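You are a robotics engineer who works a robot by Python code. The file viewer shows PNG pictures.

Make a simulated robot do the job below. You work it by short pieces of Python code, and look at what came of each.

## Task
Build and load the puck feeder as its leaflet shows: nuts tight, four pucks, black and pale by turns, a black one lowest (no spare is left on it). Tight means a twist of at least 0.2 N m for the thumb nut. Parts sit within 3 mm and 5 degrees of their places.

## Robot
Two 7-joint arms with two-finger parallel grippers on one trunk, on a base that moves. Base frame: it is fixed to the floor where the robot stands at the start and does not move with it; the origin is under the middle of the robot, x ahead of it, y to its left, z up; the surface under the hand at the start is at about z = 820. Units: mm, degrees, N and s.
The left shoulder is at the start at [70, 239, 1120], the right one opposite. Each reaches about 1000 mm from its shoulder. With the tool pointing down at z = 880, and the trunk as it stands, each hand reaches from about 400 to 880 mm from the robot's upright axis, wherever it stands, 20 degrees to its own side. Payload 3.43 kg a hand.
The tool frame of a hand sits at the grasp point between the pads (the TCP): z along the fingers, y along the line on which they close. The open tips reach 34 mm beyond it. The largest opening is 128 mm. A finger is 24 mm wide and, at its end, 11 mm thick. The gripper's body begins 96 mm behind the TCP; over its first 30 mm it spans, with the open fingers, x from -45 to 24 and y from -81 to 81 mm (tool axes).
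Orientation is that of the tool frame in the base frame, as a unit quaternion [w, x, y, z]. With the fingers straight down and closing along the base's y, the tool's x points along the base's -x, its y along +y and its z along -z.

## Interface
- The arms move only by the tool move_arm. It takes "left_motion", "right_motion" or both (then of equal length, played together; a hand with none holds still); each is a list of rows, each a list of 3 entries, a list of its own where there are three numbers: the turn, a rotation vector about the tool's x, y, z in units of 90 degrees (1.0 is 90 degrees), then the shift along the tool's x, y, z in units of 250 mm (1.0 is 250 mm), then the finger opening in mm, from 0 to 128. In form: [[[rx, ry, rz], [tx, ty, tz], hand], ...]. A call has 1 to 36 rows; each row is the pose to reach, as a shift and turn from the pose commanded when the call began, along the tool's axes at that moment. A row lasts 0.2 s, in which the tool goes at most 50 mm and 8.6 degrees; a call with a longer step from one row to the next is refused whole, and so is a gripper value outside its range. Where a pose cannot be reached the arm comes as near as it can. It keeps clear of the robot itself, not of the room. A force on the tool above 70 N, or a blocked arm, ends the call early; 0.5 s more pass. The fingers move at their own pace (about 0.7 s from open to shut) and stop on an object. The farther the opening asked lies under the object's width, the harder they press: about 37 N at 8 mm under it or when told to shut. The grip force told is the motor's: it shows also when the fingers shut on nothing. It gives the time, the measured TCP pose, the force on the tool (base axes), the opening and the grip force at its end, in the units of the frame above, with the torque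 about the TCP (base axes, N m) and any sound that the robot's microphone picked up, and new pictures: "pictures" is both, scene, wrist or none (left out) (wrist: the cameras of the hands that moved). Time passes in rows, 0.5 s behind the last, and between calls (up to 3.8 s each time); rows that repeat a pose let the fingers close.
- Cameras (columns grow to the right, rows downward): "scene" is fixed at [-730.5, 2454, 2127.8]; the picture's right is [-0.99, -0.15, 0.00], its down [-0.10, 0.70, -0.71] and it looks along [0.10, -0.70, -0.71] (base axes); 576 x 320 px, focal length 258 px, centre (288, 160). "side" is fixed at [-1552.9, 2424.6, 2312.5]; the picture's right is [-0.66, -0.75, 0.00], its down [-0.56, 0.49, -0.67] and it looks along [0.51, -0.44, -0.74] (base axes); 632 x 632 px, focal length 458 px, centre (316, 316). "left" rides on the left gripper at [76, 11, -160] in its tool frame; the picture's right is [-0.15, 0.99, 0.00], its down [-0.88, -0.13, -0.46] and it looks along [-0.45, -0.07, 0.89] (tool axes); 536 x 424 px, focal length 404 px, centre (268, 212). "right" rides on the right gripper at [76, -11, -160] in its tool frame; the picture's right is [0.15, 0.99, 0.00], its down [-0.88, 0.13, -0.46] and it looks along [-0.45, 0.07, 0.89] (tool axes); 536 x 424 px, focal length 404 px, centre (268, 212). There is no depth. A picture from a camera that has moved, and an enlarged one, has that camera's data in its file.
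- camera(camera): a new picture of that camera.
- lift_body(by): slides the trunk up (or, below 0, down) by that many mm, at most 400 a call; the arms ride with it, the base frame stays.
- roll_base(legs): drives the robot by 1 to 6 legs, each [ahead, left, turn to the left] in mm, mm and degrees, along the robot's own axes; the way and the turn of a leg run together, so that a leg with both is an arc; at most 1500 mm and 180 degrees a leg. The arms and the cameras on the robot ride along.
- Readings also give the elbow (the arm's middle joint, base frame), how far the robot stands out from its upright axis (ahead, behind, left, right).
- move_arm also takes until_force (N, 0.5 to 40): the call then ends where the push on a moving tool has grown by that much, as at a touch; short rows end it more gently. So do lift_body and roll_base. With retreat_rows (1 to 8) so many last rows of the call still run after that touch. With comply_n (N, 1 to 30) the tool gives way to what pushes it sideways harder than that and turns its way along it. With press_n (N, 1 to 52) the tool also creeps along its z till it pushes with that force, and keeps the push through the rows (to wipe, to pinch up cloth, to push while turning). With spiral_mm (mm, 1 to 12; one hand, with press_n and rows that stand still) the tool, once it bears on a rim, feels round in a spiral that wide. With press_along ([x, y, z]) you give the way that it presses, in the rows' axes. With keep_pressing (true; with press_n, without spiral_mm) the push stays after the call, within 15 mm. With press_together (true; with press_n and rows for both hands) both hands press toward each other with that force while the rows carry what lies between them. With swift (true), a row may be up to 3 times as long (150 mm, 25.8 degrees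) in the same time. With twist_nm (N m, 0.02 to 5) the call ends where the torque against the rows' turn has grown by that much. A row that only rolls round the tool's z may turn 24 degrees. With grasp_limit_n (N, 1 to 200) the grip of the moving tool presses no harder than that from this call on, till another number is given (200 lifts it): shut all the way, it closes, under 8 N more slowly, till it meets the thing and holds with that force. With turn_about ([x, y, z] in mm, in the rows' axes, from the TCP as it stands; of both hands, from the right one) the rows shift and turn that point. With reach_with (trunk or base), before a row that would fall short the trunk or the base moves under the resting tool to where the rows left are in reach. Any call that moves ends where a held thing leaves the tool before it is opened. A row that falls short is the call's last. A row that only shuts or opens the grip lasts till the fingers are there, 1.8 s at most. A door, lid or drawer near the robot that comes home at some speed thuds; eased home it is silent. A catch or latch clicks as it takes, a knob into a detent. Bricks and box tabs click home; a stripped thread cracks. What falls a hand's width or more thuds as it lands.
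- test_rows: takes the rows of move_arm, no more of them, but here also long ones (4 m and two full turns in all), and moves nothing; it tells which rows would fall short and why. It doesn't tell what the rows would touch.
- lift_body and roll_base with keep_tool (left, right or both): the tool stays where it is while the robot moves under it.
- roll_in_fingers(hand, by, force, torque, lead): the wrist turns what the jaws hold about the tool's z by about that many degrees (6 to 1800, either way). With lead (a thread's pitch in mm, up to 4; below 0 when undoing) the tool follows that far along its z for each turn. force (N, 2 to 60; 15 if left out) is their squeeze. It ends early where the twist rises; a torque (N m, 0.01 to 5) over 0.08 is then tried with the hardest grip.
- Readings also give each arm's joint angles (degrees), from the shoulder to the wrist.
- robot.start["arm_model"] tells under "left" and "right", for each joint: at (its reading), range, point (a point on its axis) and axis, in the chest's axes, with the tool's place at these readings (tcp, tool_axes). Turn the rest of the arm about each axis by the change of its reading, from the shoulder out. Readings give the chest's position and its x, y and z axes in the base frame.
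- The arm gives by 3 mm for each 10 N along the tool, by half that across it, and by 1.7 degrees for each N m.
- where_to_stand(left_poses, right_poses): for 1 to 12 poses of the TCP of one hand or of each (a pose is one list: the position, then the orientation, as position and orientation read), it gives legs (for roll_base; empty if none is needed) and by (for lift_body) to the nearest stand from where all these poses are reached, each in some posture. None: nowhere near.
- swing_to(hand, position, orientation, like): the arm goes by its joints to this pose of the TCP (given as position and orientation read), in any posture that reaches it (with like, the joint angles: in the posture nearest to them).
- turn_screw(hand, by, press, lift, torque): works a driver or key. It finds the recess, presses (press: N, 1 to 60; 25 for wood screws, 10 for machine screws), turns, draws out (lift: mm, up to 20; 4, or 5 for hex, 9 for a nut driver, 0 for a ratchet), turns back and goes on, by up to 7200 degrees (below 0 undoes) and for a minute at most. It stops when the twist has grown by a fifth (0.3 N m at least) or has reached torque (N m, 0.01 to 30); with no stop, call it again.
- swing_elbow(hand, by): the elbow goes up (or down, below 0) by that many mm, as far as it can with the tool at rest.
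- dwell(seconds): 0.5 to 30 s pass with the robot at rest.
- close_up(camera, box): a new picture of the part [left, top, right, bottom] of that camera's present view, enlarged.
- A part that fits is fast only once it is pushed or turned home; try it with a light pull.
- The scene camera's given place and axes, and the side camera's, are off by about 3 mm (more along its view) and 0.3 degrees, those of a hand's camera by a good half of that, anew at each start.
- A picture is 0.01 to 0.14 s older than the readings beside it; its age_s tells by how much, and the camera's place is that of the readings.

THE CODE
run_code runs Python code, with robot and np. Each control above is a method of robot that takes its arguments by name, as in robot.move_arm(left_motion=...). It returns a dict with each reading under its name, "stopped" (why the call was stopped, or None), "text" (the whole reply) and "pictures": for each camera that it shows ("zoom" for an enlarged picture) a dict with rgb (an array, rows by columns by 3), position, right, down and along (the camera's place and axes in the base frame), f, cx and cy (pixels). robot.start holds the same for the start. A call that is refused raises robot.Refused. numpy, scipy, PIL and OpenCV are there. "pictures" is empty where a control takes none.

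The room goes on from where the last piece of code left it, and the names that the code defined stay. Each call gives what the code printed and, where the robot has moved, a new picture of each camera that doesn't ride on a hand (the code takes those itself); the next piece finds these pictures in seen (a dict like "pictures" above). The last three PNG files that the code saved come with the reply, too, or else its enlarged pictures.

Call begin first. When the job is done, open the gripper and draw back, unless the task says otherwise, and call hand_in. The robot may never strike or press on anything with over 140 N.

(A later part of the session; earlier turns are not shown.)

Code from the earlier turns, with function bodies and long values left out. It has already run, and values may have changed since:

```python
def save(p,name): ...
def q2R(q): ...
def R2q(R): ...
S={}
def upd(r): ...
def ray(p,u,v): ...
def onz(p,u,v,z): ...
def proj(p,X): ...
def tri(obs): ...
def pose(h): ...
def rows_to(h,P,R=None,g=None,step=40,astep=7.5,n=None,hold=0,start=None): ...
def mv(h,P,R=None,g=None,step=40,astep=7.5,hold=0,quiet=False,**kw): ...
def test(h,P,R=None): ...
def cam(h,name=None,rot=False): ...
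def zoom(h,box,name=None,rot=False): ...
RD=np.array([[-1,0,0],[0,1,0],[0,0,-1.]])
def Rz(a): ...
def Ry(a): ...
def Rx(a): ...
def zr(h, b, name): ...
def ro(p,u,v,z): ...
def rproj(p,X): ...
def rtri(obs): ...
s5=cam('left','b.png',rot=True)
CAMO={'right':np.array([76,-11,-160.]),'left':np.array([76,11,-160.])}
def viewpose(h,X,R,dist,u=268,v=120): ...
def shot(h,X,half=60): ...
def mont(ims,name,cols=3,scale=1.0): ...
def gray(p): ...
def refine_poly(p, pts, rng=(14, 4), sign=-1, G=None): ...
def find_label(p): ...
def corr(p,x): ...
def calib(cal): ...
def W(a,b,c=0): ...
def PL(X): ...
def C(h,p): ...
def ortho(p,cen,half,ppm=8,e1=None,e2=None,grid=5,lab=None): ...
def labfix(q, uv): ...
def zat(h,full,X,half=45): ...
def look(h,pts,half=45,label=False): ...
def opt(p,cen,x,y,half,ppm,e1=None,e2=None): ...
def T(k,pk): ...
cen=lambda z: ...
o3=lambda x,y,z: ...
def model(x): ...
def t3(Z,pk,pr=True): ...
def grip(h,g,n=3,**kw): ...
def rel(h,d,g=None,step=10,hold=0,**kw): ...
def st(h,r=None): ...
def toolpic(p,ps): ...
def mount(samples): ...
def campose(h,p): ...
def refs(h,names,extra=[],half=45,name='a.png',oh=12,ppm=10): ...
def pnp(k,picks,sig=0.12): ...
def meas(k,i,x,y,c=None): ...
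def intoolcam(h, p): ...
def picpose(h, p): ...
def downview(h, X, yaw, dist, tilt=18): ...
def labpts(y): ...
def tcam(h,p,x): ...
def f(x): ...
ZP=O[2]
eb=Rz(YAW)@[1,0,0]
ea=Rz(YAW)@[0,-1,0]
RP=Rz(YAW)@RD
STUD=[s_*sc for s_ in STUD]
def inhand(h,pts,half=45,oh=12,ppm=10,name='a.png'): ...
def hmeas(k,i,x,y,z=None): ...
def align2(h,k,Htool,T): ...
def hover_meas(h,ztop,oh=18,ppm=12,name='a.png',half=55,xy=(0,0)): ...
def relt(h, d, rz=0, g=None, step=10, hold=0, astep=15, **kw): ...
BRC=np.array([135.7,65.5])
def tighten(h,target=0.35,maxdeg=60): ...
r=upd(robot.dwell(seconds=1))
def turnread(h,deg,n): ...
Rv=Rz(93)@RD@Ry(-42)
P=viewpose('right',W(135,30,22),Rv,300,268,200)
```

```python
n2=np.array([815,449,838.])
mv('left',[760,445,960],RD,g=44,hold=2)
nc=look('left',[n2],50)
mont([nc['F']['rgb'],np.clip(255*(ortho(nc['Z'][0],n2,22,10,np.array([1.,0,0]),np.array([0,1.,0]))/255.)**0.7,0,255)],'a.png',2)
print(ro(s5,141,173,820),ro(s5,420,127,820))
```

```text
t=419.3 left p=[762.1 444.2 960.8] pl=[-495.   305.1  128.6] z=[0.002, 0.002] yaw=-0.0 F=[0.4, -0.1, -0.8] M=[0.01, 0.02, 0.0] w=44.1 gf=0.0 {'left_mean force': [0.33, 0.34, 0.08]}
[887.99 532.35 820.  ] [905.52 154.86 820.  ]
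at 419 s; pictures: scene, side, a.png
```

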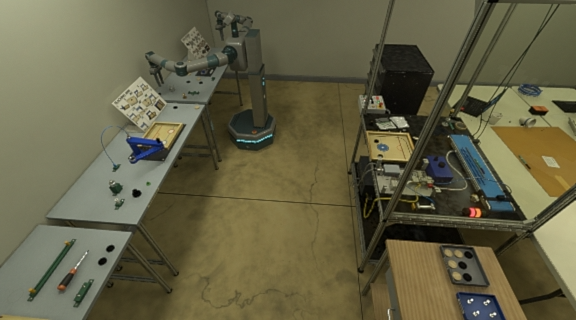

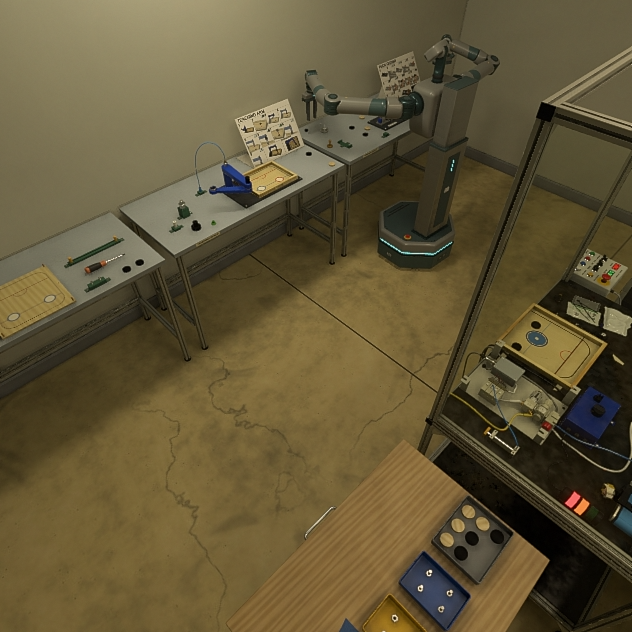

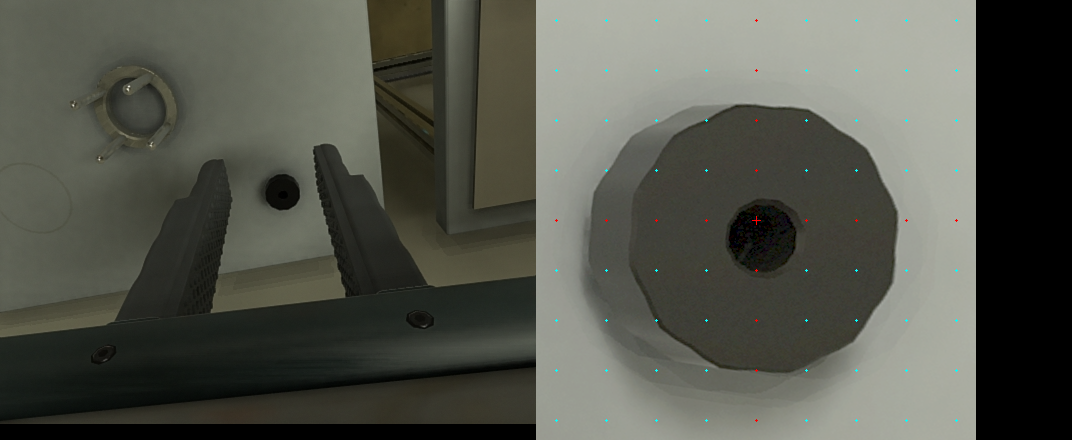

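```python
Rn=Rz(-4)@RD
test('left',[816,447,860],Rn)
mv('left',[815.9,447.2,930],Rn,step=15,quiet=True)
mv('left',[815.9,447.2,880],Rn,step=12,hold=2)
kh=hover_meas('left',838)
```

```text
every row is in reach
t=422.5 left p=[816.4 448.3 880.1] pl=[-496.   359.5   47.9] z=[0.0, 0.002] yaw=-4.2 F=[0.5, 0.1, 0.8] M=[-0.01, 0.0, 0.03] w=44.1 gf=0.1 {'left_mean force': [0.04, -0.17, -0.31]}
z in tool 41.8692670317821
at 423 s; pictures: scene, side, a.png
```

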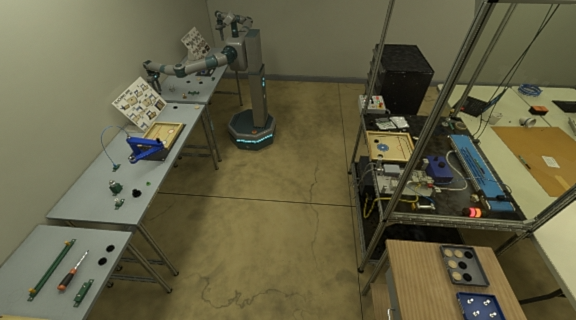

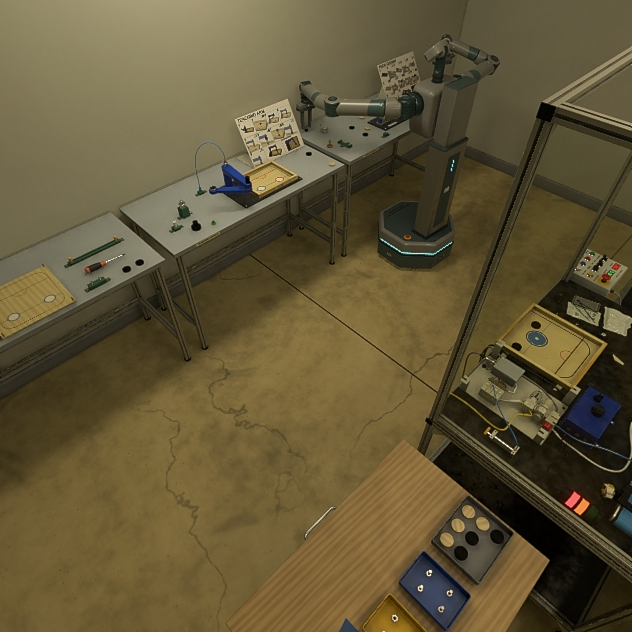

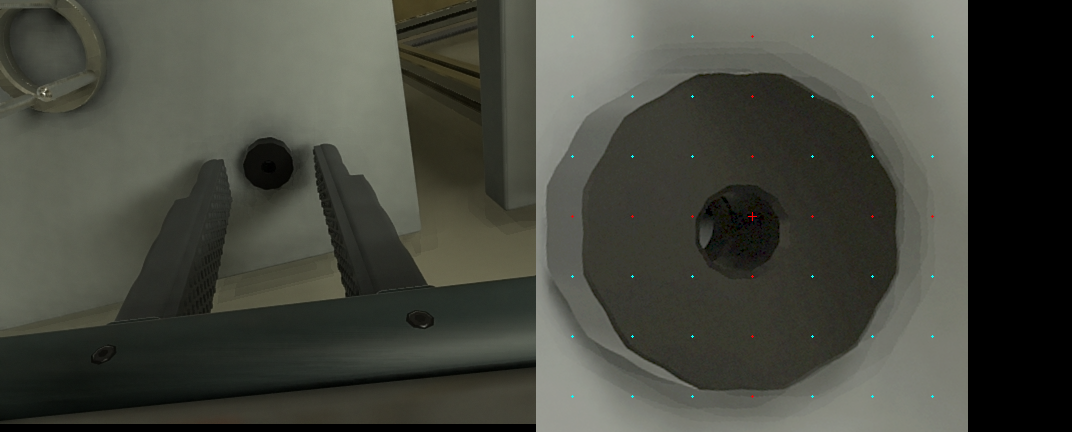

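```python
relt('left',[1.0,-1.3,19.5],step=5,hold=2)
grip('left',0,4,grasp_limit_n=20)
rel('left',[0,0,30],step=8,hold=1)
kh=hover_meas('left',pose('left')[0][2]-22.3)
```

```text
t=423.8 left p=[816.5 445.3 861.4] pl=[-493.   359.5   29.2] z=[0.0, 0.004] yaw=-4.2 F=[0.8, 0.6, 0.4] M=[0.01, -0.01, 0.01] w=44.1 gf=0.0 {'left_mean force': [0.16, 0.06, -0.05]}
t=425.6 left p=[816.5 445.8 861.5] pl=[-493.5  359.5   29.3] z=[0.0, 0.004] yaw=-4.2 F=[0.1, -0.7, 0.1] M=[-0.02, 0.03, -0.02] w=25.5 gf=18.2 {'left_mean force': [0.03, 0.15, 0.15]}
t=427.1 left p=[814.1 447.7 891.3] pl=[-495.5  357.2   59.1] z=[0.0, 0.004] yaw=-4.1 F=[-0.1, 0.2, -0.7] M=[0.0, 0.01, 0.05] w=25.5 gf=17.7
z in tool 22.505736436932352
at 427 s; pictures: scene, side, a.png
```

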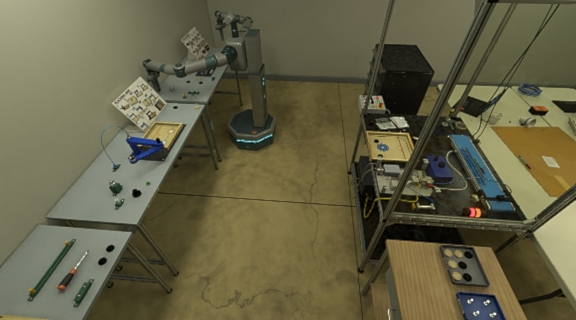

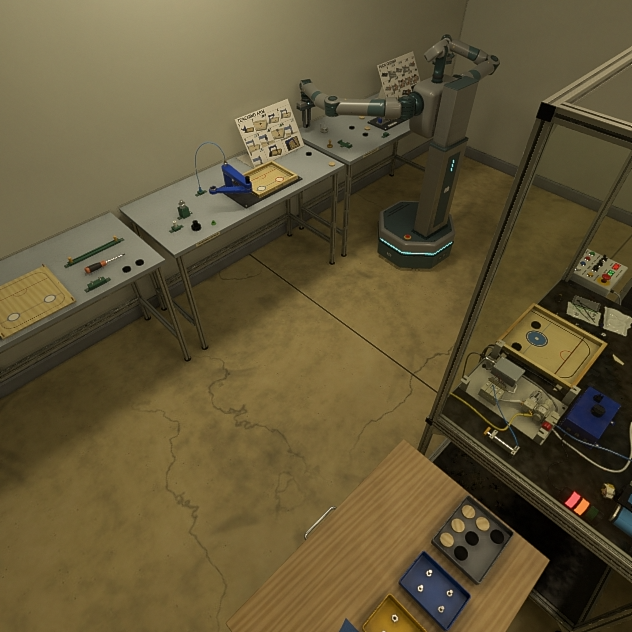

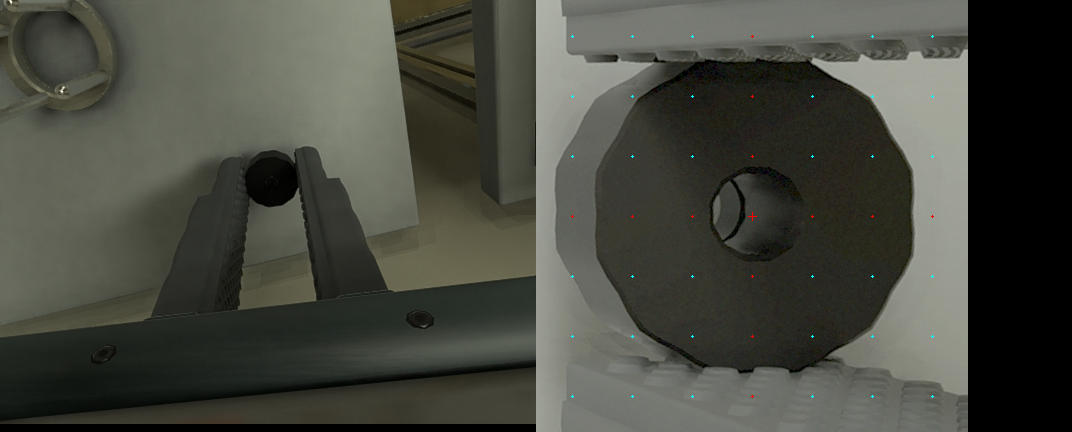

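```python
rel('left',[-20,0,90],step=20,quiet=True)
RN=Rz(60)@RD
mv('left',W(*STUD[1],140),RN,step=30,quiet=True)
mv('left',W(*STUD[1],76),RN,step=12,hold=2); print(S["left joints allow a turn about the tool's z of"])
k=refs('left',['k1','k2','c3','c4','k0'],[]); save(k['F'],'b.png')
```

```text
t=435.5 left p=[ 622.5 -193.1  907.3] pl=[133.3 129.3  75.1] z=[0.002, -0.003] yaw=60.0 F=[-0.5, -0.2, 0.1] M=[-0.01, -0.04, 0.0] w=25.5 gf=17.7 {'left_mean force': [0.02, -0.31, -0.51]}
[310.0, -30.0]
at 436 s; pictures: scene, side, a.png, b.png
```

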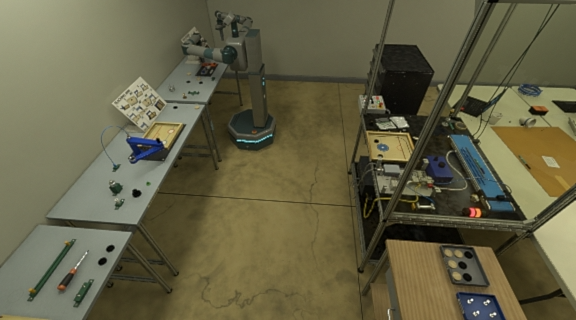

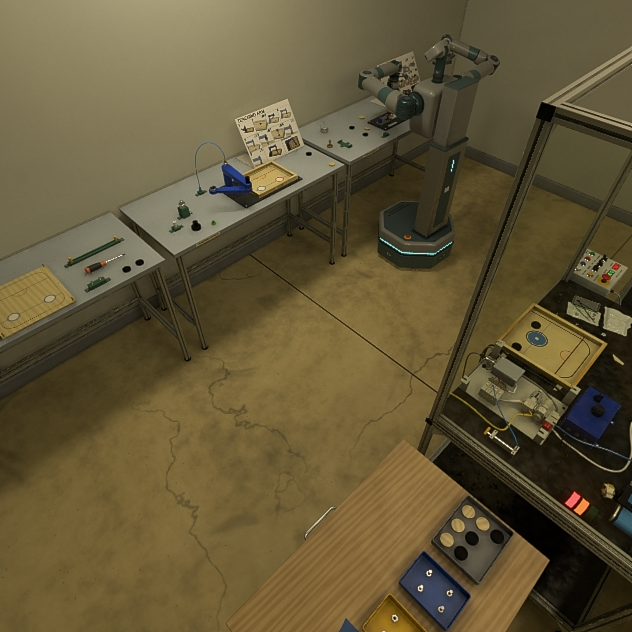

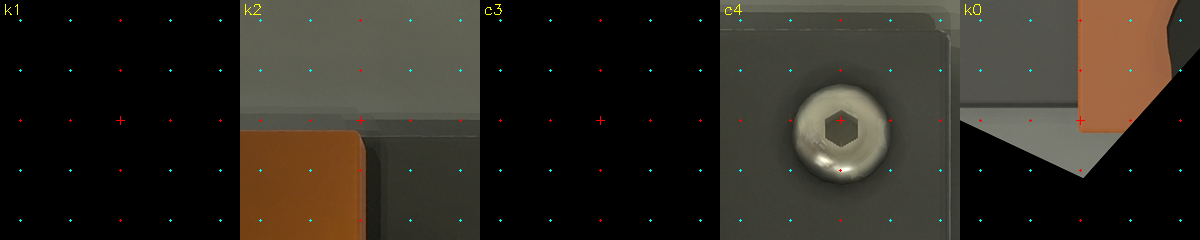

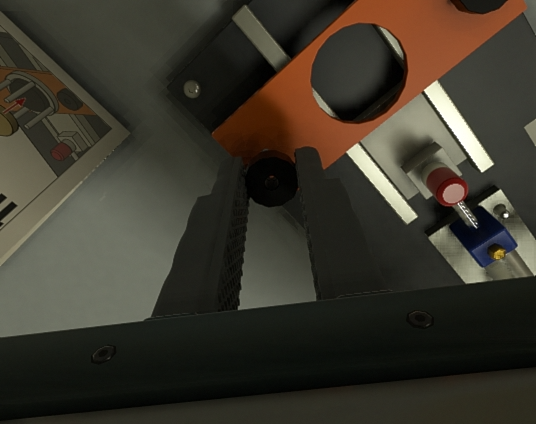

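```python
pnp(k,{1:(120,130.5),3:(120,130.5),4:(118.5,132)},sig=0.3)
Pp,Rp=picpose('left',corr(k['F'],k['fix'])); nb_=PL(Pp+Rp@[-0.3,0,41]); print(nb_,Rp[:,2]*100)
d=STUD[1]-nb_[:2]
rel('left',ea*d[0]+eb*d[1],hold=1)
r=rel('left',[0,0,-17],step=1,until_force=3)
r=upd(robot.dwell(seconds=0.6)); st('left',r)
kh=hover_meas('left',pose('left')[0][2]-22.5)
```

```text
fix [-0.54  0.38  0.36 -0.05 -0.06 -0.02] res [-0.01  0.03 -0.    0.02 -0.06 -0.  ]
[132.31 129.36  35.13] [   0.2   -0.3 -100. ]
t=436.4 left p=[ 623.6 -195.4  907.2] pl=[135.7 130.3  75. ] z=[0.002, -0.003] yaw=60.0 F=[-0.1, -0.4, -0.4] M=[0.04, -0.01, 0.02] w=25.5 gf=17.6
t=440.4 left p=[ 624.1 -195.6  893.3] pl=[135.9 130.8  61.1] z=[-0.003, 0.001] yaw=60.0 F=[0.0, 1.5, 0.8] M=[-0.03, -0.05, 0.0] w=25.5 gf=17.2 STOP:stopped in row 17 (left hand): the force on the tool changed by as much as was asked; the commanded pose now lies on the row's line, as far along as the tool got
t=441.1 left p=[ 624.1 -195.6  893.3] pl=[135.9 130.8  61.1] z=[-0.003, 0.001] yaw=60.0 F=[0.2, 1.4, 0.3] M=[0.0, -0.04, -0.01] w=25.5 gf=17.8 {'left_mean force': [0.3, 1.24, 0.01]}
z in tool 22.261138407320686
at 441 s; pictures: scene, side, a.png
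```

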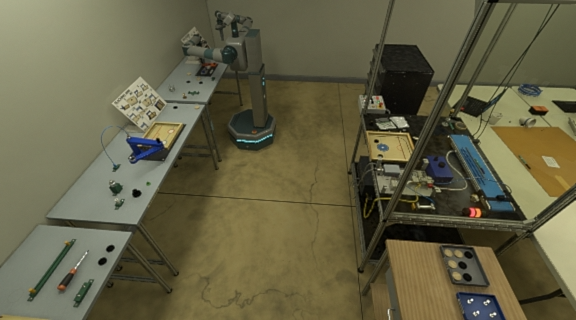

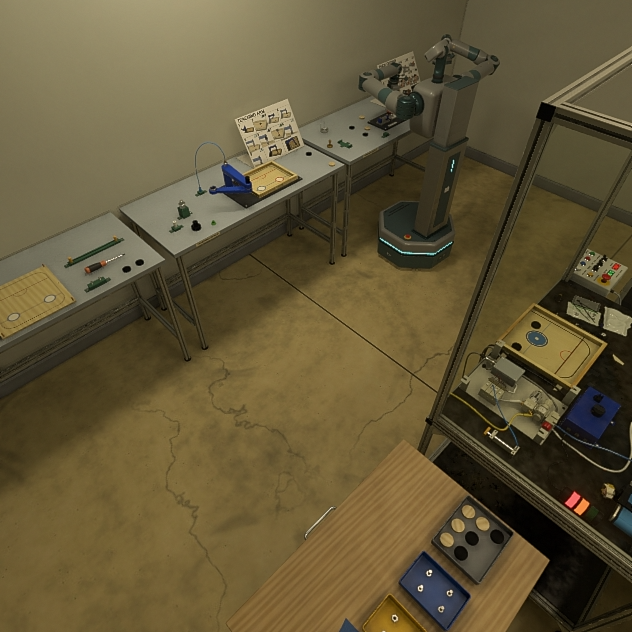

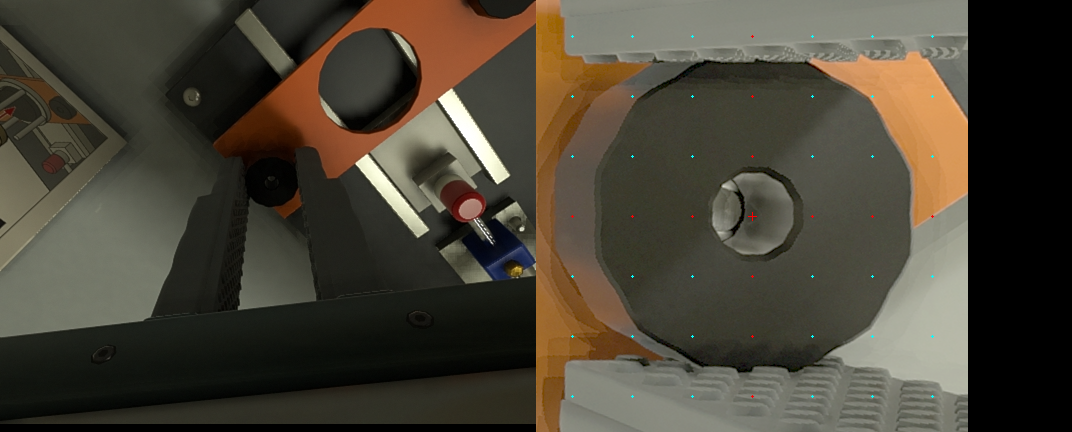

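```python
rel('left',[0.05,0.2,0],hold=1,quiet=True)
r=relt('left',[0,0,0],rz=270,astep=15,press_n=4,twist_nm=0.15)
rel('left',[0,0,1.0],hold=1)
tot=270
for i in range(3):
    if r['stopped']: break
    grip('left',38,2)
    relt('left',[0,0,0],rz=-270,astep=22,hold=1)
    grip('left',0,3,grasp_limit_n=20)
    r=relt('left',[0,0,0.75],rz=270,astep=12,twist_nm=0.15); tot+=270
print(tot)
kh=hover_meas('left',pose('left')[0][2]-22.5)
```

```text
t=445.8 left p=[ 624.  -195.7  893.2] pl=[136.  130.7  61. ] z=[0.002, 0.001] yaw=150.1 F=[2.7, 0.9, 4.9] M=[0.01, 0.0, -0.01] w=25.5 gf=16.9
t=446.2 left p=[ 624.  -195.7  893.2] pl=[136.  130.7  61. ] z=[0.002, 0.001] yaw=150.1 F=[3.2, 0.8, 3.4] M=[-0.02, 0.0, 0.01] w=25.5 gf=17.5
t=448.4 left p=[ 623.7 -195.2  893.1] pl=[135.5 130.4  60.9] z=[0.0, -0.0] yaw=150.2 F=[-0.2, 0.9, -0.4] M=[-0.01, 0.01, 0.01] w=38.5 gf=0.0 {'left_mean force': [0.32, 0.22, -0.08]}
t=451.6 left p=[ 623.7 -195.   892.8] pl=[135.3 130.4  60.6] z=[0.0, 0.007] yaw=59.9 F=[-0.5, 0.5, 0.9] M=[0.03, 0.04, -0.02] w=38.5 gf=0.1
t=453.0 left p=[ 623.9 -194.5  892.2] pl=[134.8 130.6  60. ] z=[0.002, 0.001] yaw=60.2 F=[1.5, -2.6, 0.1] M=[-0.03, -0.06, 0.01] w=25.4 gf=17.4 {'left_mean force': [0.47, -1.61, 0.02]}
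t=458.2 left p=[ 624.7 -195.3  891.6] pl=[135.6 131.4  59.4] z=[0.003, -0.003] yaw=150.1 F=[4.0, -3.3, 0.3] M=[-0.05, -0.03, 0.02] w=25.4 gf=17.2
t=459.9 left p=[ 624.6 -195.5  891.4] pl=[135.8 131.3  59.2] z=[0.001, 0.002] yaw=150.0 F=[0.6, 0.8, -0.2] M=[0.03, -0.01, -0.01] w=38.5 gf=0.1 {'left_mean force': [0.14, -0.14, -0.05]}
t=463.1 left p=[ 623.3 -194.   891.7] pl=[134.3 130.1  59.5] z=[-0.003, 0.005] yaw=60.3 F=[0.5, 0.6, 0.1] M=[0.0, -0.01, 0.01] w=38.5 gf=0.0
t=464.4 left p=[ 623.8 -194.4  891.5] pl=[134.7 130.5  59.3] z=[-0.003, 0.005] yaw=60.3 F=[1.0, -2.6, 0.2] M=[-0.05, -0.04, 0.0] w=25.5 gf=17.8 {'left_mean force': [0.65, -1.04, 0.27]}
t=469.6 left p=[ 623.8 -195.6  891.8] pl=[135.9 130.5  59.6] z=[0.004, 0.001] yaw=149.9 F=[3.2, -1.3, -0.1] M=[-0.24, -0.05, 0.02] w=25.5 gf=17.6
t=470.8 left p=[ 623.7 -195.8  891.7] pl=[136.1 130.4  59.5] z=[0.002, 0.001] yaw=149.7 F=[-1.0, 0.0, 0.8] M=[0.01, -0.02, 0.01] w=38.8 gf=0.0 {'left_mean force': [0.4, -0.06, 0.23]}
t=474.2 left p=[ 622.8 -193.9  889.3] pl=[134.1 129.6  57.1] z=[0.002, 0.008] yaw=60.2 F=[-0.5, -0.7, -0.5] M=[-0.02, -0.01, -0.03] w=38.8 gf=0.1
t=475.6 left p=[ 624.3 -195.3  890.6] pl=[135.6 131.   58.4] z=[0.005, 0.003] yaw=60.1 F=[1.6, -2.1, 0.0] M=[-0.12, -0.04, -0.01] w=25.1 gf=17.6 {'left_mean force': [1.14, -1.24, -0.01]}
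t=480.8 left p=[ 624.8 -195.3  889. ] pl=[135.6 131.5  56.8] z=[0.004, 0.001] yaw=149.9 F=[5.1, -2.8, -0.3] M=[-0.06, -0.07, 0.07] w=25.1 gf=17.9
1080
z in tool 22.742441691256317
at 481 s; pictures: scene, side, a.png
```

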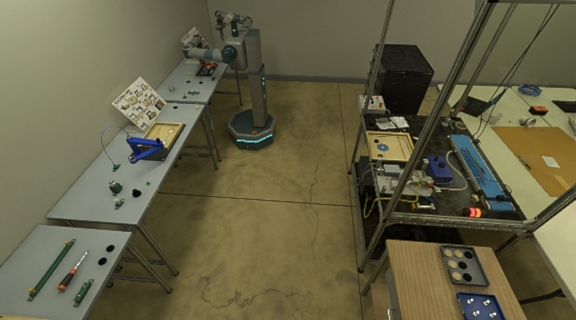

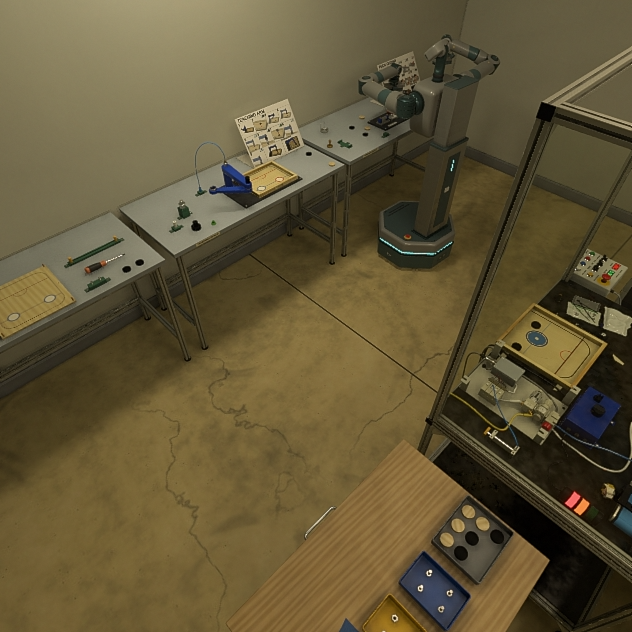

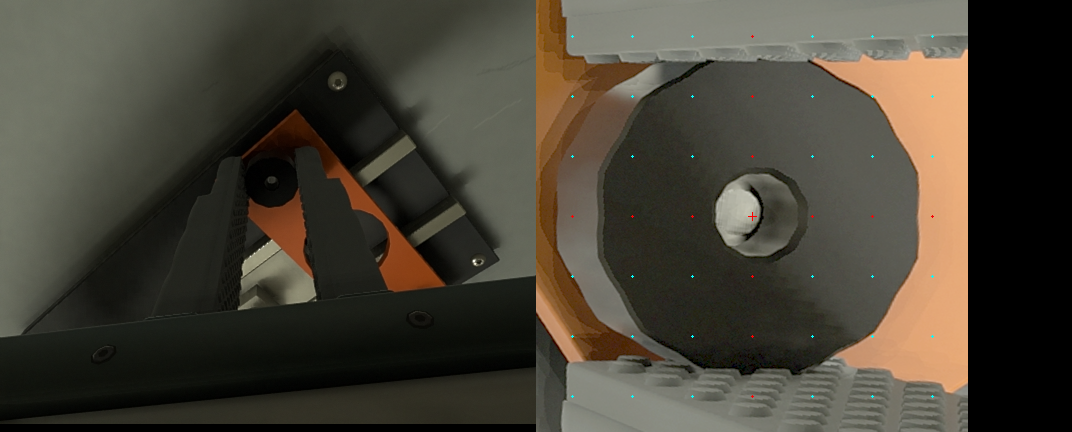

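```python
grip('left',38,2)
rel('left',[0.4,-0.4,0],quiet=True)
for i in range(3):
    relt('left',[0,0,0],rz=-240,astep=22,hold=1)
    grip('left',0,3,grasp_limit_n=200)
    r=relt('left',[0,0,0.5],rz=210,astep=6,twist_nm=0.2); tot+=210
    if r['stopped']: break
    grip('left',38,2); relt('left',[0,0,0],rz=30,astep=22)
print(S["left joints allow a turn about the tool's z of"])
```

```text
t=482.4 left p=[ 624.7 -195.5  888.8] pl=[135.8 131.4  56.6] z=[0.002, 0.001] yaw=149.9 F=[0.8, 0.3, -0.6] M=[0.0, 0.01, 0.0] w=38.5 gf=0.0 {'left_mean force': [0.22, -0.28, 0.13]}
t=486.2 left p=[ 623.9 -194.2  890.3] pl=[134.5 130.7  58.1] z=[-0.005, 0.003] yaw=30.1 F=[1.0, -0.4, 0.3] M=[0.03, 0.0, 0.01] w=38.5 gf=0.1
t=487.1 left p=[ 623.8 -194.2  890.1] pl=[134.5 130.6  57.9] z=[-0.001, 0.004] yaw=30.3 F=[1.2, 0.6, 1.2] M=[-0.04, -0.02, -0.02] w=25.2 gf=36.5 {'left_mean force': [0.43, 0.24, 0.3]}
t=494.7 left p=[ 624.6 -194.7  889.7] pl=[135.  131.3  57.5] z=[0.006, 0.0] yaw=-180.0 F=[2.8, 2.1, -0.2] M=[-0.24, -0.13, 0.03] w=25.2 gf=37.4
t=495.4 left p=[ 622.7 -195.3  889. ] pl=[135.5 129.4  56.8] z=[0.004, 0.002] yaw=180.0 F=[0.9, 0.0, -0.4] M=[0.01, 0.01, 0.03] w=38.0 gf=0.1 {'left_mean force': [0.35, 0.68, -0.11]}
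t=496.4 left p=[ 623.1 -195.5  889.3] pl=[135.7 129.8  57.1] z=[0.005, 0.003] yaw=150.3 F=[-0.4, 0.2, -0.3] M=[0.02, -0.01, 0.02] w=38.0 gf=0.0
t=499.3 left p=[ 624.4 -196.2  890.2] pl=[136.5 131.   58. ] z=[-0.002, 0.006] yaw=30.0 F=[0.6, -0.2, -0.1] M=[0.01, 0.01, 0.0] w=38.0 gf=0.0
t=500.2 left p=[ 624.2 -195.9  890.2] pl=[136.2 130.9  58. ] z=[-0.002, 0.001] yaw=30.1 F=[0.3, 0.0, 0.6] M=[0.07, 0.04, 0.01] w=25.3 gf=37.1 {'left_mean force': [-0.29, 0.09, 0.41]}
t=510.0 left p=[ 624.  -195.9  889.9] pl=[136.2 130.7  57.7] z=[0.004, -0.001] yaw=-139.8 F=[0.8, 0.4, 0.0] M=[0.05, -0.06, -0.17] w=25.3 gf=37.3 STOP:stopped in row 29 (left hand): the torque grew by the amount asked; the commanded pose is now the measured one
[110.0, -230.0]
at 510 s; pictures: scene, side
```

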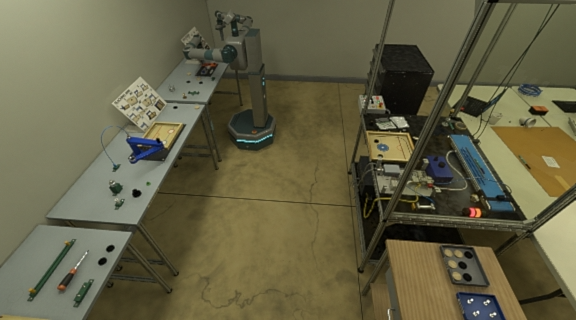

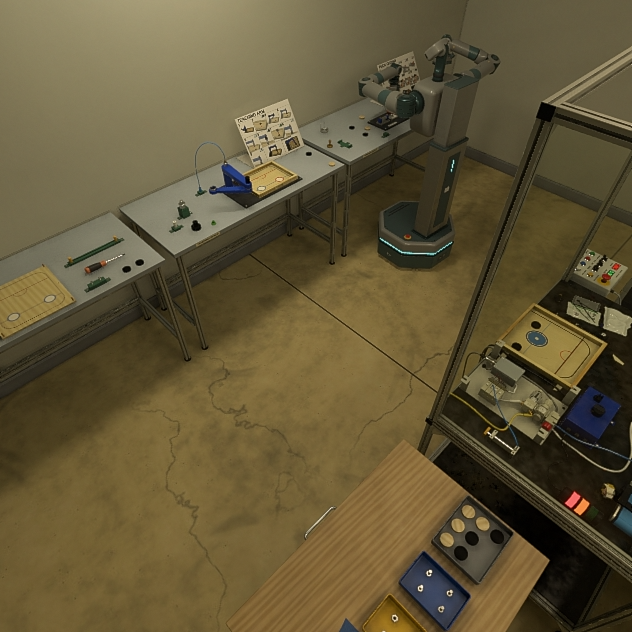

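```python
ms=turnread('left',3,28)
kh=hover_meas('left',pose('left')[0][2]-22.5)
```

```text
[0.23, 0.19, 0.22, 0.21, 0.2, 0.2, 0.24, 0.26, 0.25, 0.26, 0.29, 0.21, 0.27, 0.28, 0.25, 0.22, 0.26, 0.31, 0.28, 0.33, 0.36, 0.27, 0.34, 0.3, 0.37, 0.34, 0.3, 0.4]
t=527.2 left p=[ 623.9 -196.   889.7] pl=[136.3 130.6  57.5] z=[0.006, 0.004] yaw=137.8 F=[0.2, 1.5, -0.2] M=[-0.17, 0.12, 0.4] w=25.3 gf=36.4
z in tool 22.20346357588153
at 527 s; pictures: scene, side, a.png
```

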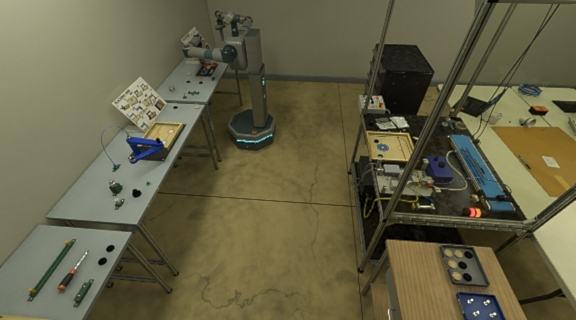

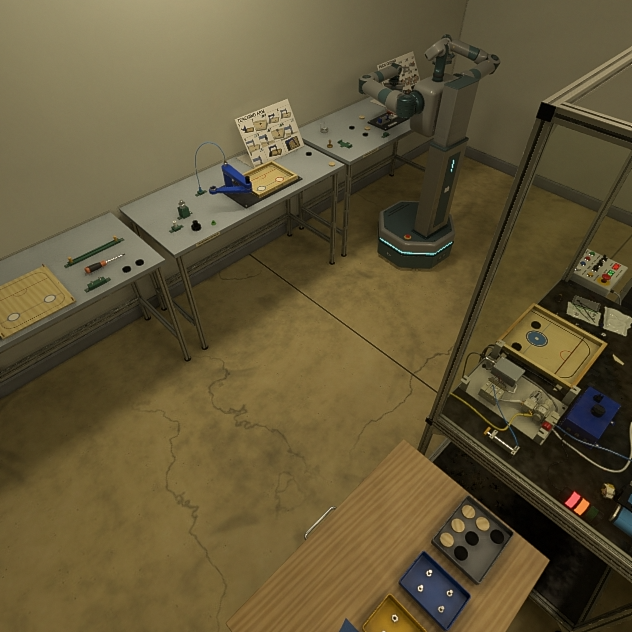

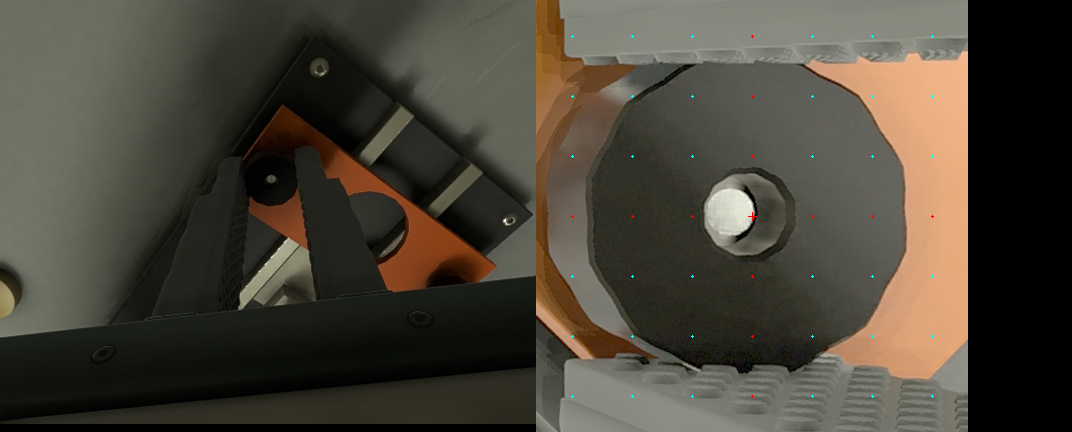

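```python
grip('left',40,3)
rel('left',[0,0,90],step=15,quiet=True)
relt('left',[0,0,0],rz=-130,astep=15)
mv('left',[600,100,1000],Rz(-20)@RD,quiet=True,g=110)
cg0=np.array([738,352,845.])
cgv=[]
for R,dist,u,v in [(RD,300,268,70),(RD@Ry(-10),330,268,230),(Rz(-80)@RD,320,268,220),(Rz(70)@RD,320,268,220)]:
    P=viewpose('left',cg0,R,dist,u,v); assert P[2]>925,P
    mv('left',P,R,hold=2); cgv.append(look('left',[cg0],80))
mont([c['Z'][0]['rgb'] for c in cgv],'a.png',2)
```

```text
t=528.2 left p=[ 623.3 -196.5  889.6] pl=[136.8 129.9  57.4] z=[0.008, 0.003] yaw=136.5 F=[-0.7, 0.3, -0.1] M=[-0.01, 0.01, 0.0] w=40.0 gf=0.0 {'left_mean force': [-0.19, 0.36, 0.09]}
t=532.5 left p=[ 623.9 -195.5  979.8] pl=[135.8 130.6 147.6] z=[0.003, 0.003] yaw=-93.4 F=[0.1, 0.4, 0.1] M=[0.01, 0.03, 0.03] w=40.0 gf=0.1
t=537.8 left p=[772.4 350.1 983.6] pl=[-400.4  310.   151.4] z=[0.002, 0.0] yaw=0.2 F=[0.0, 0.1, -0.1] M=[-0.04, -0.02, 0.01] w=110.5 gf=0.1 {'left_mean force': [0.61, 0.26, -0.04]}
t=539.3 left p=[632.9 364.9 954.6] pl=[-423.2  171.6  122.4] z=[0.175, 0.003] yaw=-0.4 F=[0.6, 0.5, 1.3] M=[0.0, 0.02, 0.0] w=110.5 gf=0.0 {'left_mean force': [-0.53, -0.38, 0.23]}
t=542.0 left p=[735.9 426.2 966.9] pl=[-478.5  277.9  134.7] z=[-0.006, -0.001] yaw=-79.8 F=[0.4, 0.9, -0.8] M=[0.0, 0.02, 0.02] w=110.5 gf=0.1 {'left_mean force': [0.44, 0.73, 0.23]}
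t=546.8 left p=[701.7 288.5 967.1] pl=[-343.   235.9  134.9] z=[0.002, 0.001] yaw=69.9 F=[0.1, -0.8, 0.3] M=[0.03, 0.0, 0.0] w=110.5 gf=0.0 {'left_mean force': [-0.27, -0.2, 0.16]}
at 547 s; pictures: scene, side, a.png
```

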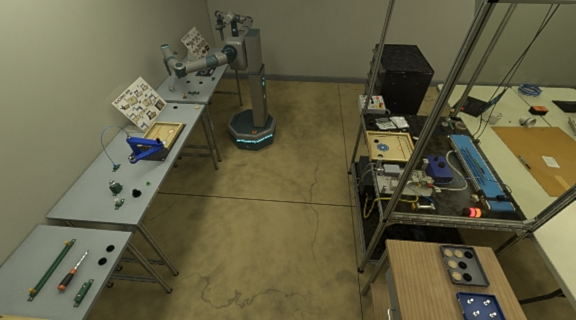

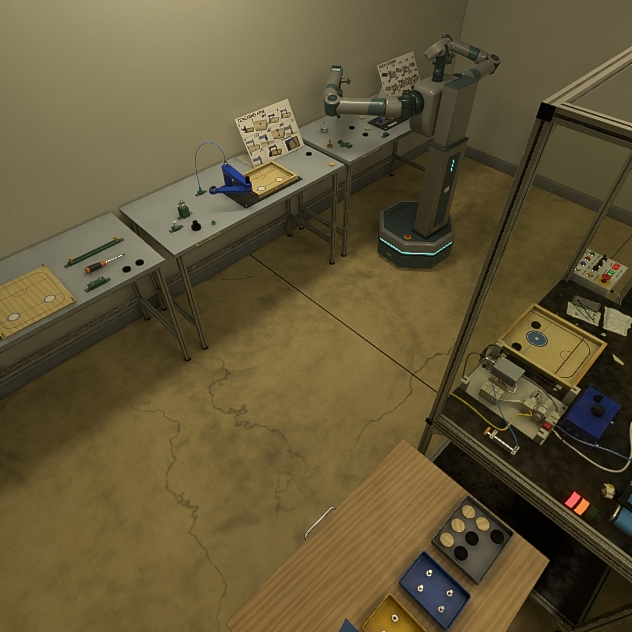

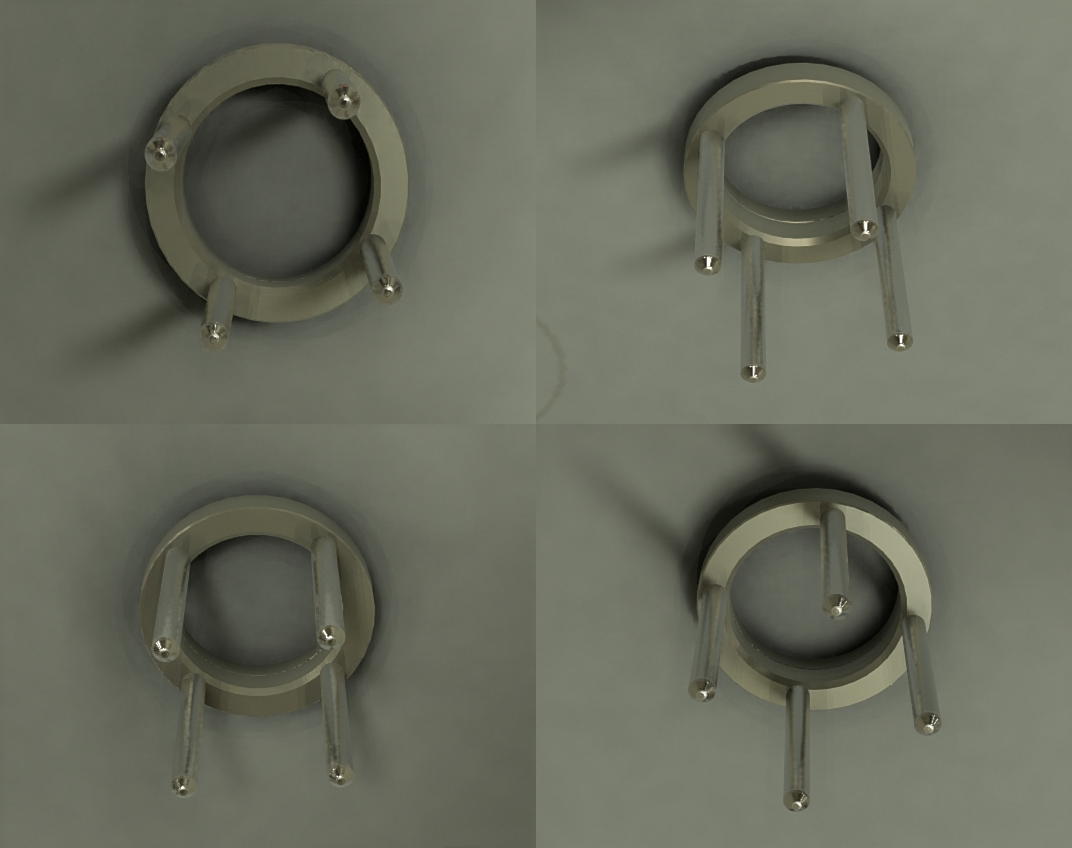

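```python
Zg=[c['Z'][0] for c in cgv]
tipsG=[]
for a_,b_ in [((160,154),(708,266)),((344,101),(864,231)),((388,292),(901,343)),((214,336),(753,375))]:
    X,res=tri([(Zg[0],*a_),(Zg[1],b_[0]-536,b_[1])]); tipsG.append(X); print(X,res,proj(Zg[2],X),proj(Zg[3],X))
tipsG=np.array(tipsG); gc=tipsG.mean(0); print(gc,[ (round(np.degrees(np.arctan2(*(t-gc)[1::-1])),1),round(np.linalg.norm((t-gc)[:2]),1)) for t in tipsG])
X1,Y1=np.array([1.,0,0]),np.array([0,1.,0])
mont([ortho(z,[gc[0],gc[1],zz],36,5.5,X1,Y1) for zz in (832,836) for z in (Zg[0],Zg[2],Zg[3])],'a.png',3)
zoom('side',[312,114,336,138],'b.png')
```

```text
[719.94 333.87 880.62] [[-5.6, 0.2], [4.8, -0.5]] [184.79 357.67] [302.58 188.23]
[715.88 368.23 880.88] [[-6.0, 0.4], [5.1, -0.2]] [166.47 221.23] [394.06 305.12]
[750.67 372.43 880.54] [[-5.4, 0.3], [4.5, -0.1]] [333.58 207.78] [262.08 381.87]
[753.95 337.99 881.31] [[-6.1, 0.3], [5.1, -0.5]] [339.75 348.4 ] [170.49 272.92]
[735.11 353.13 880.84] [(np.float64(-128.2), np.float64(24.5)), (np.float64(141.9), np.float64(24.4)), (np.float64(51.1), np.float64(24.8)), (np.float64(-38.8), np.float64(24.2))]
at 547 s; pictures: a.png, b.png
```

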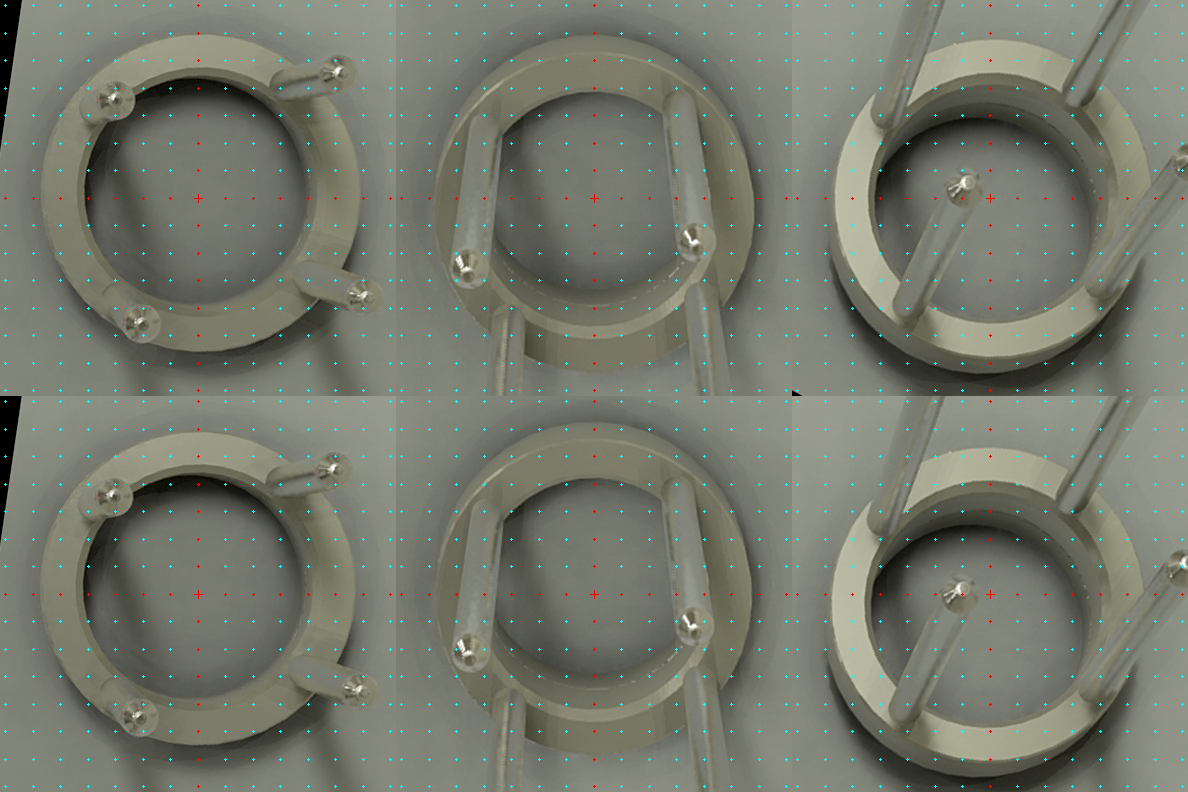

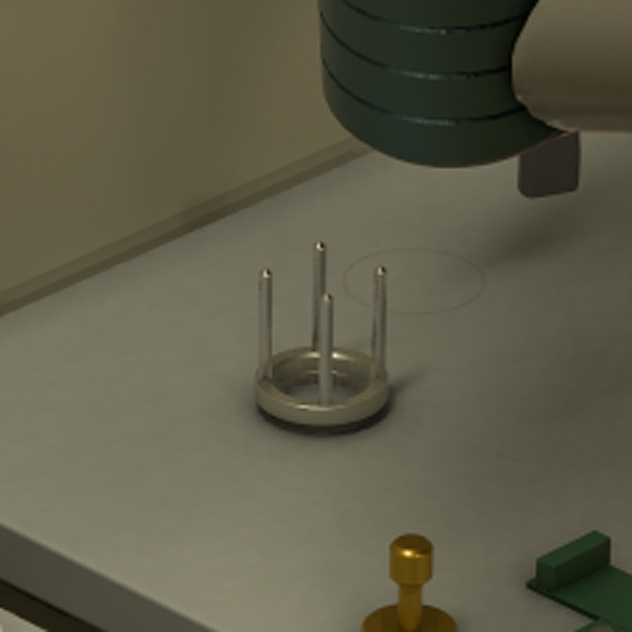

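```python
Rg=Rz(6.5)@RD
mv('left',[gc[0],gc[1],955],Rg,g=78,quiet=True)
mv('left',[gc[0],gc[1],885],Rg,step=12,hold=2)
kh=hover_meas('left',834,oh=36,ppm=7,half=100)
```

```text
t=550.7 left p=[734.7 352.  884.5] pl=[-404.5  272.5   52.3] z=[-0.005, 0.01] yaw=6.5 F=[0.9, -0.2, -0.5] M=[-0.03, -0.01, -0.01] w=78.2 gf=0.1 {'left_mean force': [0.17, -0.23, -0.71]}
z in tool 50.10956263817366
at 551 s; pictures: scene, side, a.png
```

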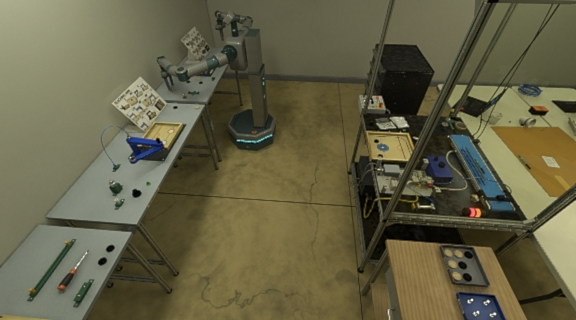

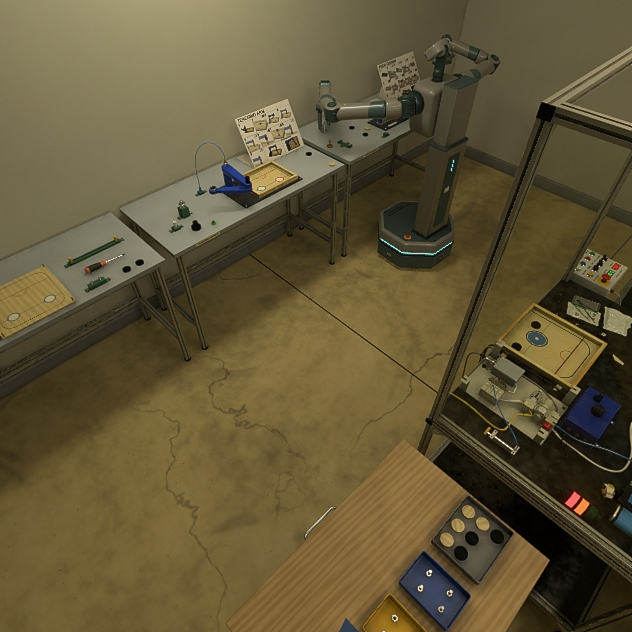

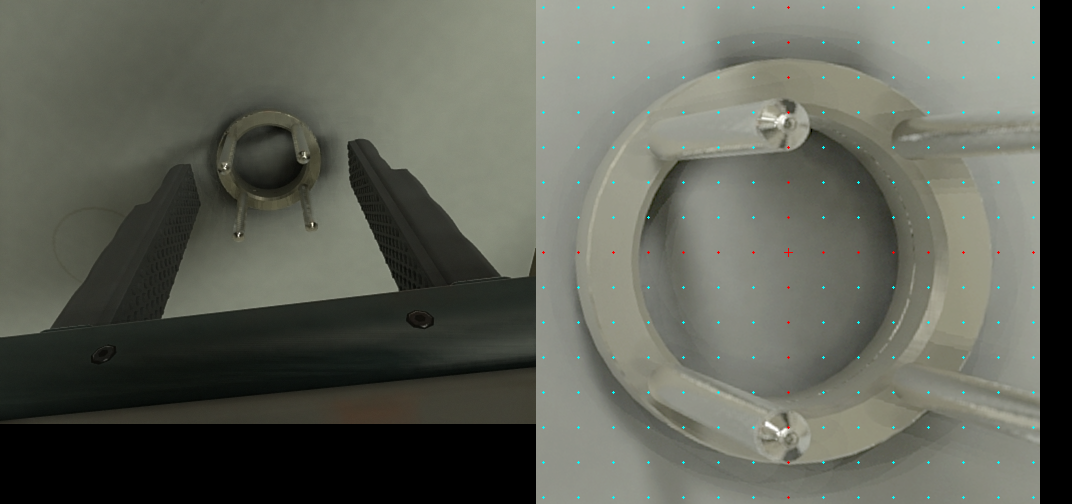

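```python
P,R=pose('left'); cen_=P+R@[-0.2,-1.3,50.1]; print(cen_)
mv('left',[cen_[0],cen_[1],861.3],Rg,step=6,hold=2,g=72)
grip('left',0,4,grasp_limit_n=25)
rel('left',[0,0,25],step=6,hold=1)
kh=hover_meas('left',pose('left')[0][2]-27.3,oh=36,ppm=7,half=110)
```

```text
[734.82 351.22 834.39]
t=552.0 left p=[735.5 351.1 861.6] pl=[-403.5  273.2   29.4] z=[0.006, -0.006] yaw=6.5 F=[-0.2, 0.3, 0.2] M=[-0.01, 0.02, -0.02] w=72.2 gf=0.1 {'left_mean force': [0.03, 0.02, -0.41]}
t=553.6 left p=[735.8 351.6 861.7] pl=[-404.   273.6   29.5] z=[0.002, -0.006] yaw=6.5 F=[-0.1, 0.1, -0.3] M=[0.03, 0.0, 0.02] w=57.4 gf=21.6 {'left_mean force': [0.07, -0.07, -0.07]}
t=555.0 left p=[736.4 352.  885.4] pl=[-404.4  274.2   53.2] z=[0.004, -0.006] yaw=6.5 F=[-0.1, -0.4, -0.3] M=[0.01, 0.02, 0.01] w=57.4 gf=21.6
z in tool 27.51423413557484
at 555 s; pictures: scene, side, a.png
```

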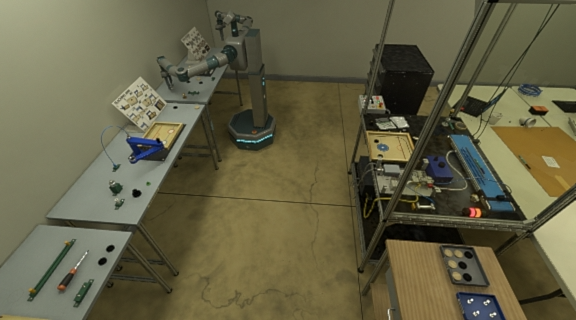

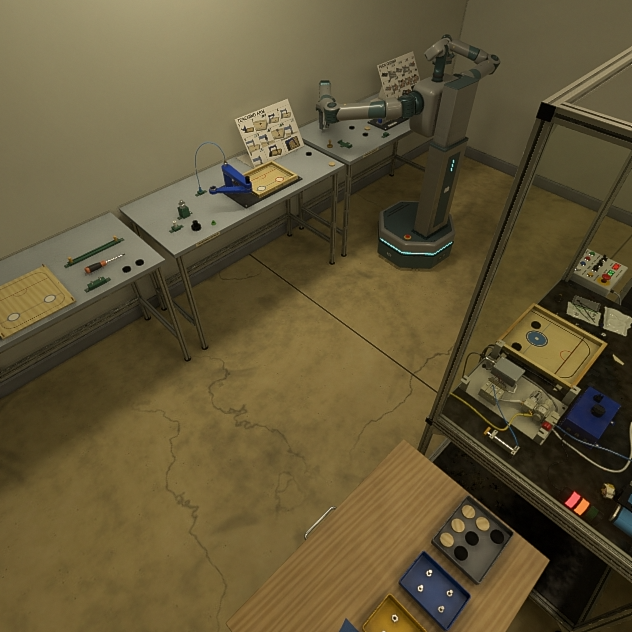

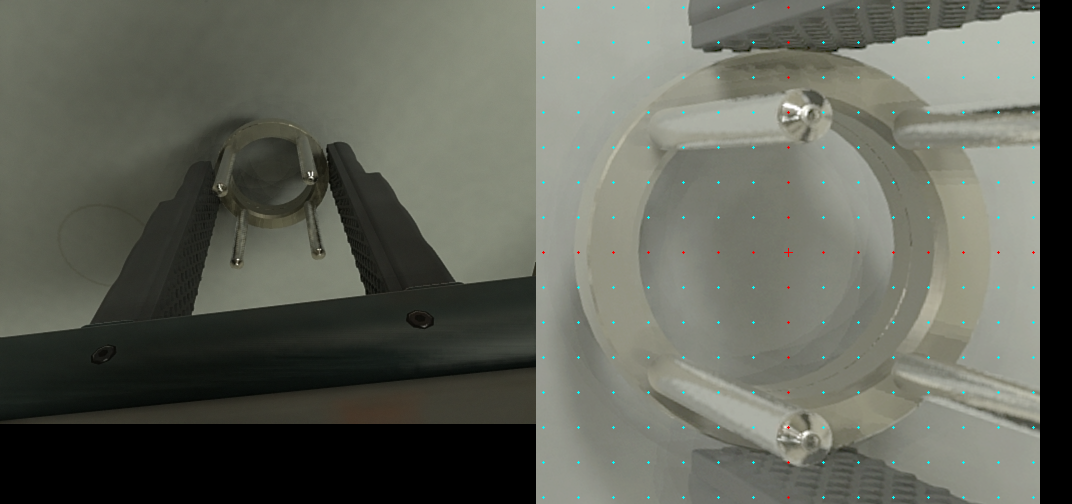

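```python
rel('left',[0,0,95],step=20,quiet=True)
mv('left',W(*BRC,140),RP,step=30,quiet=True)
mv('left',W(*BRC,64),RP,step=12,hold=2)
k=refs('left',['k0','k1','l1','d2','c3'],[]); save(k['F'],'b.png')
```

```text
t=563.8 left p=[ 559.1 -198.   894.3] pl=[134.6  65.7  62.1] z=[0.004, 0.002] yaw=3.4 F=[0.2, 0.4, -0.5] M=[0.0, 0.01, -0.02] w=57.4 gf=22.3 {'left_mean force': [-0.25, -0.22, -0.87]}
at 564 s; pictures: scene, side, a.png, b.png
```

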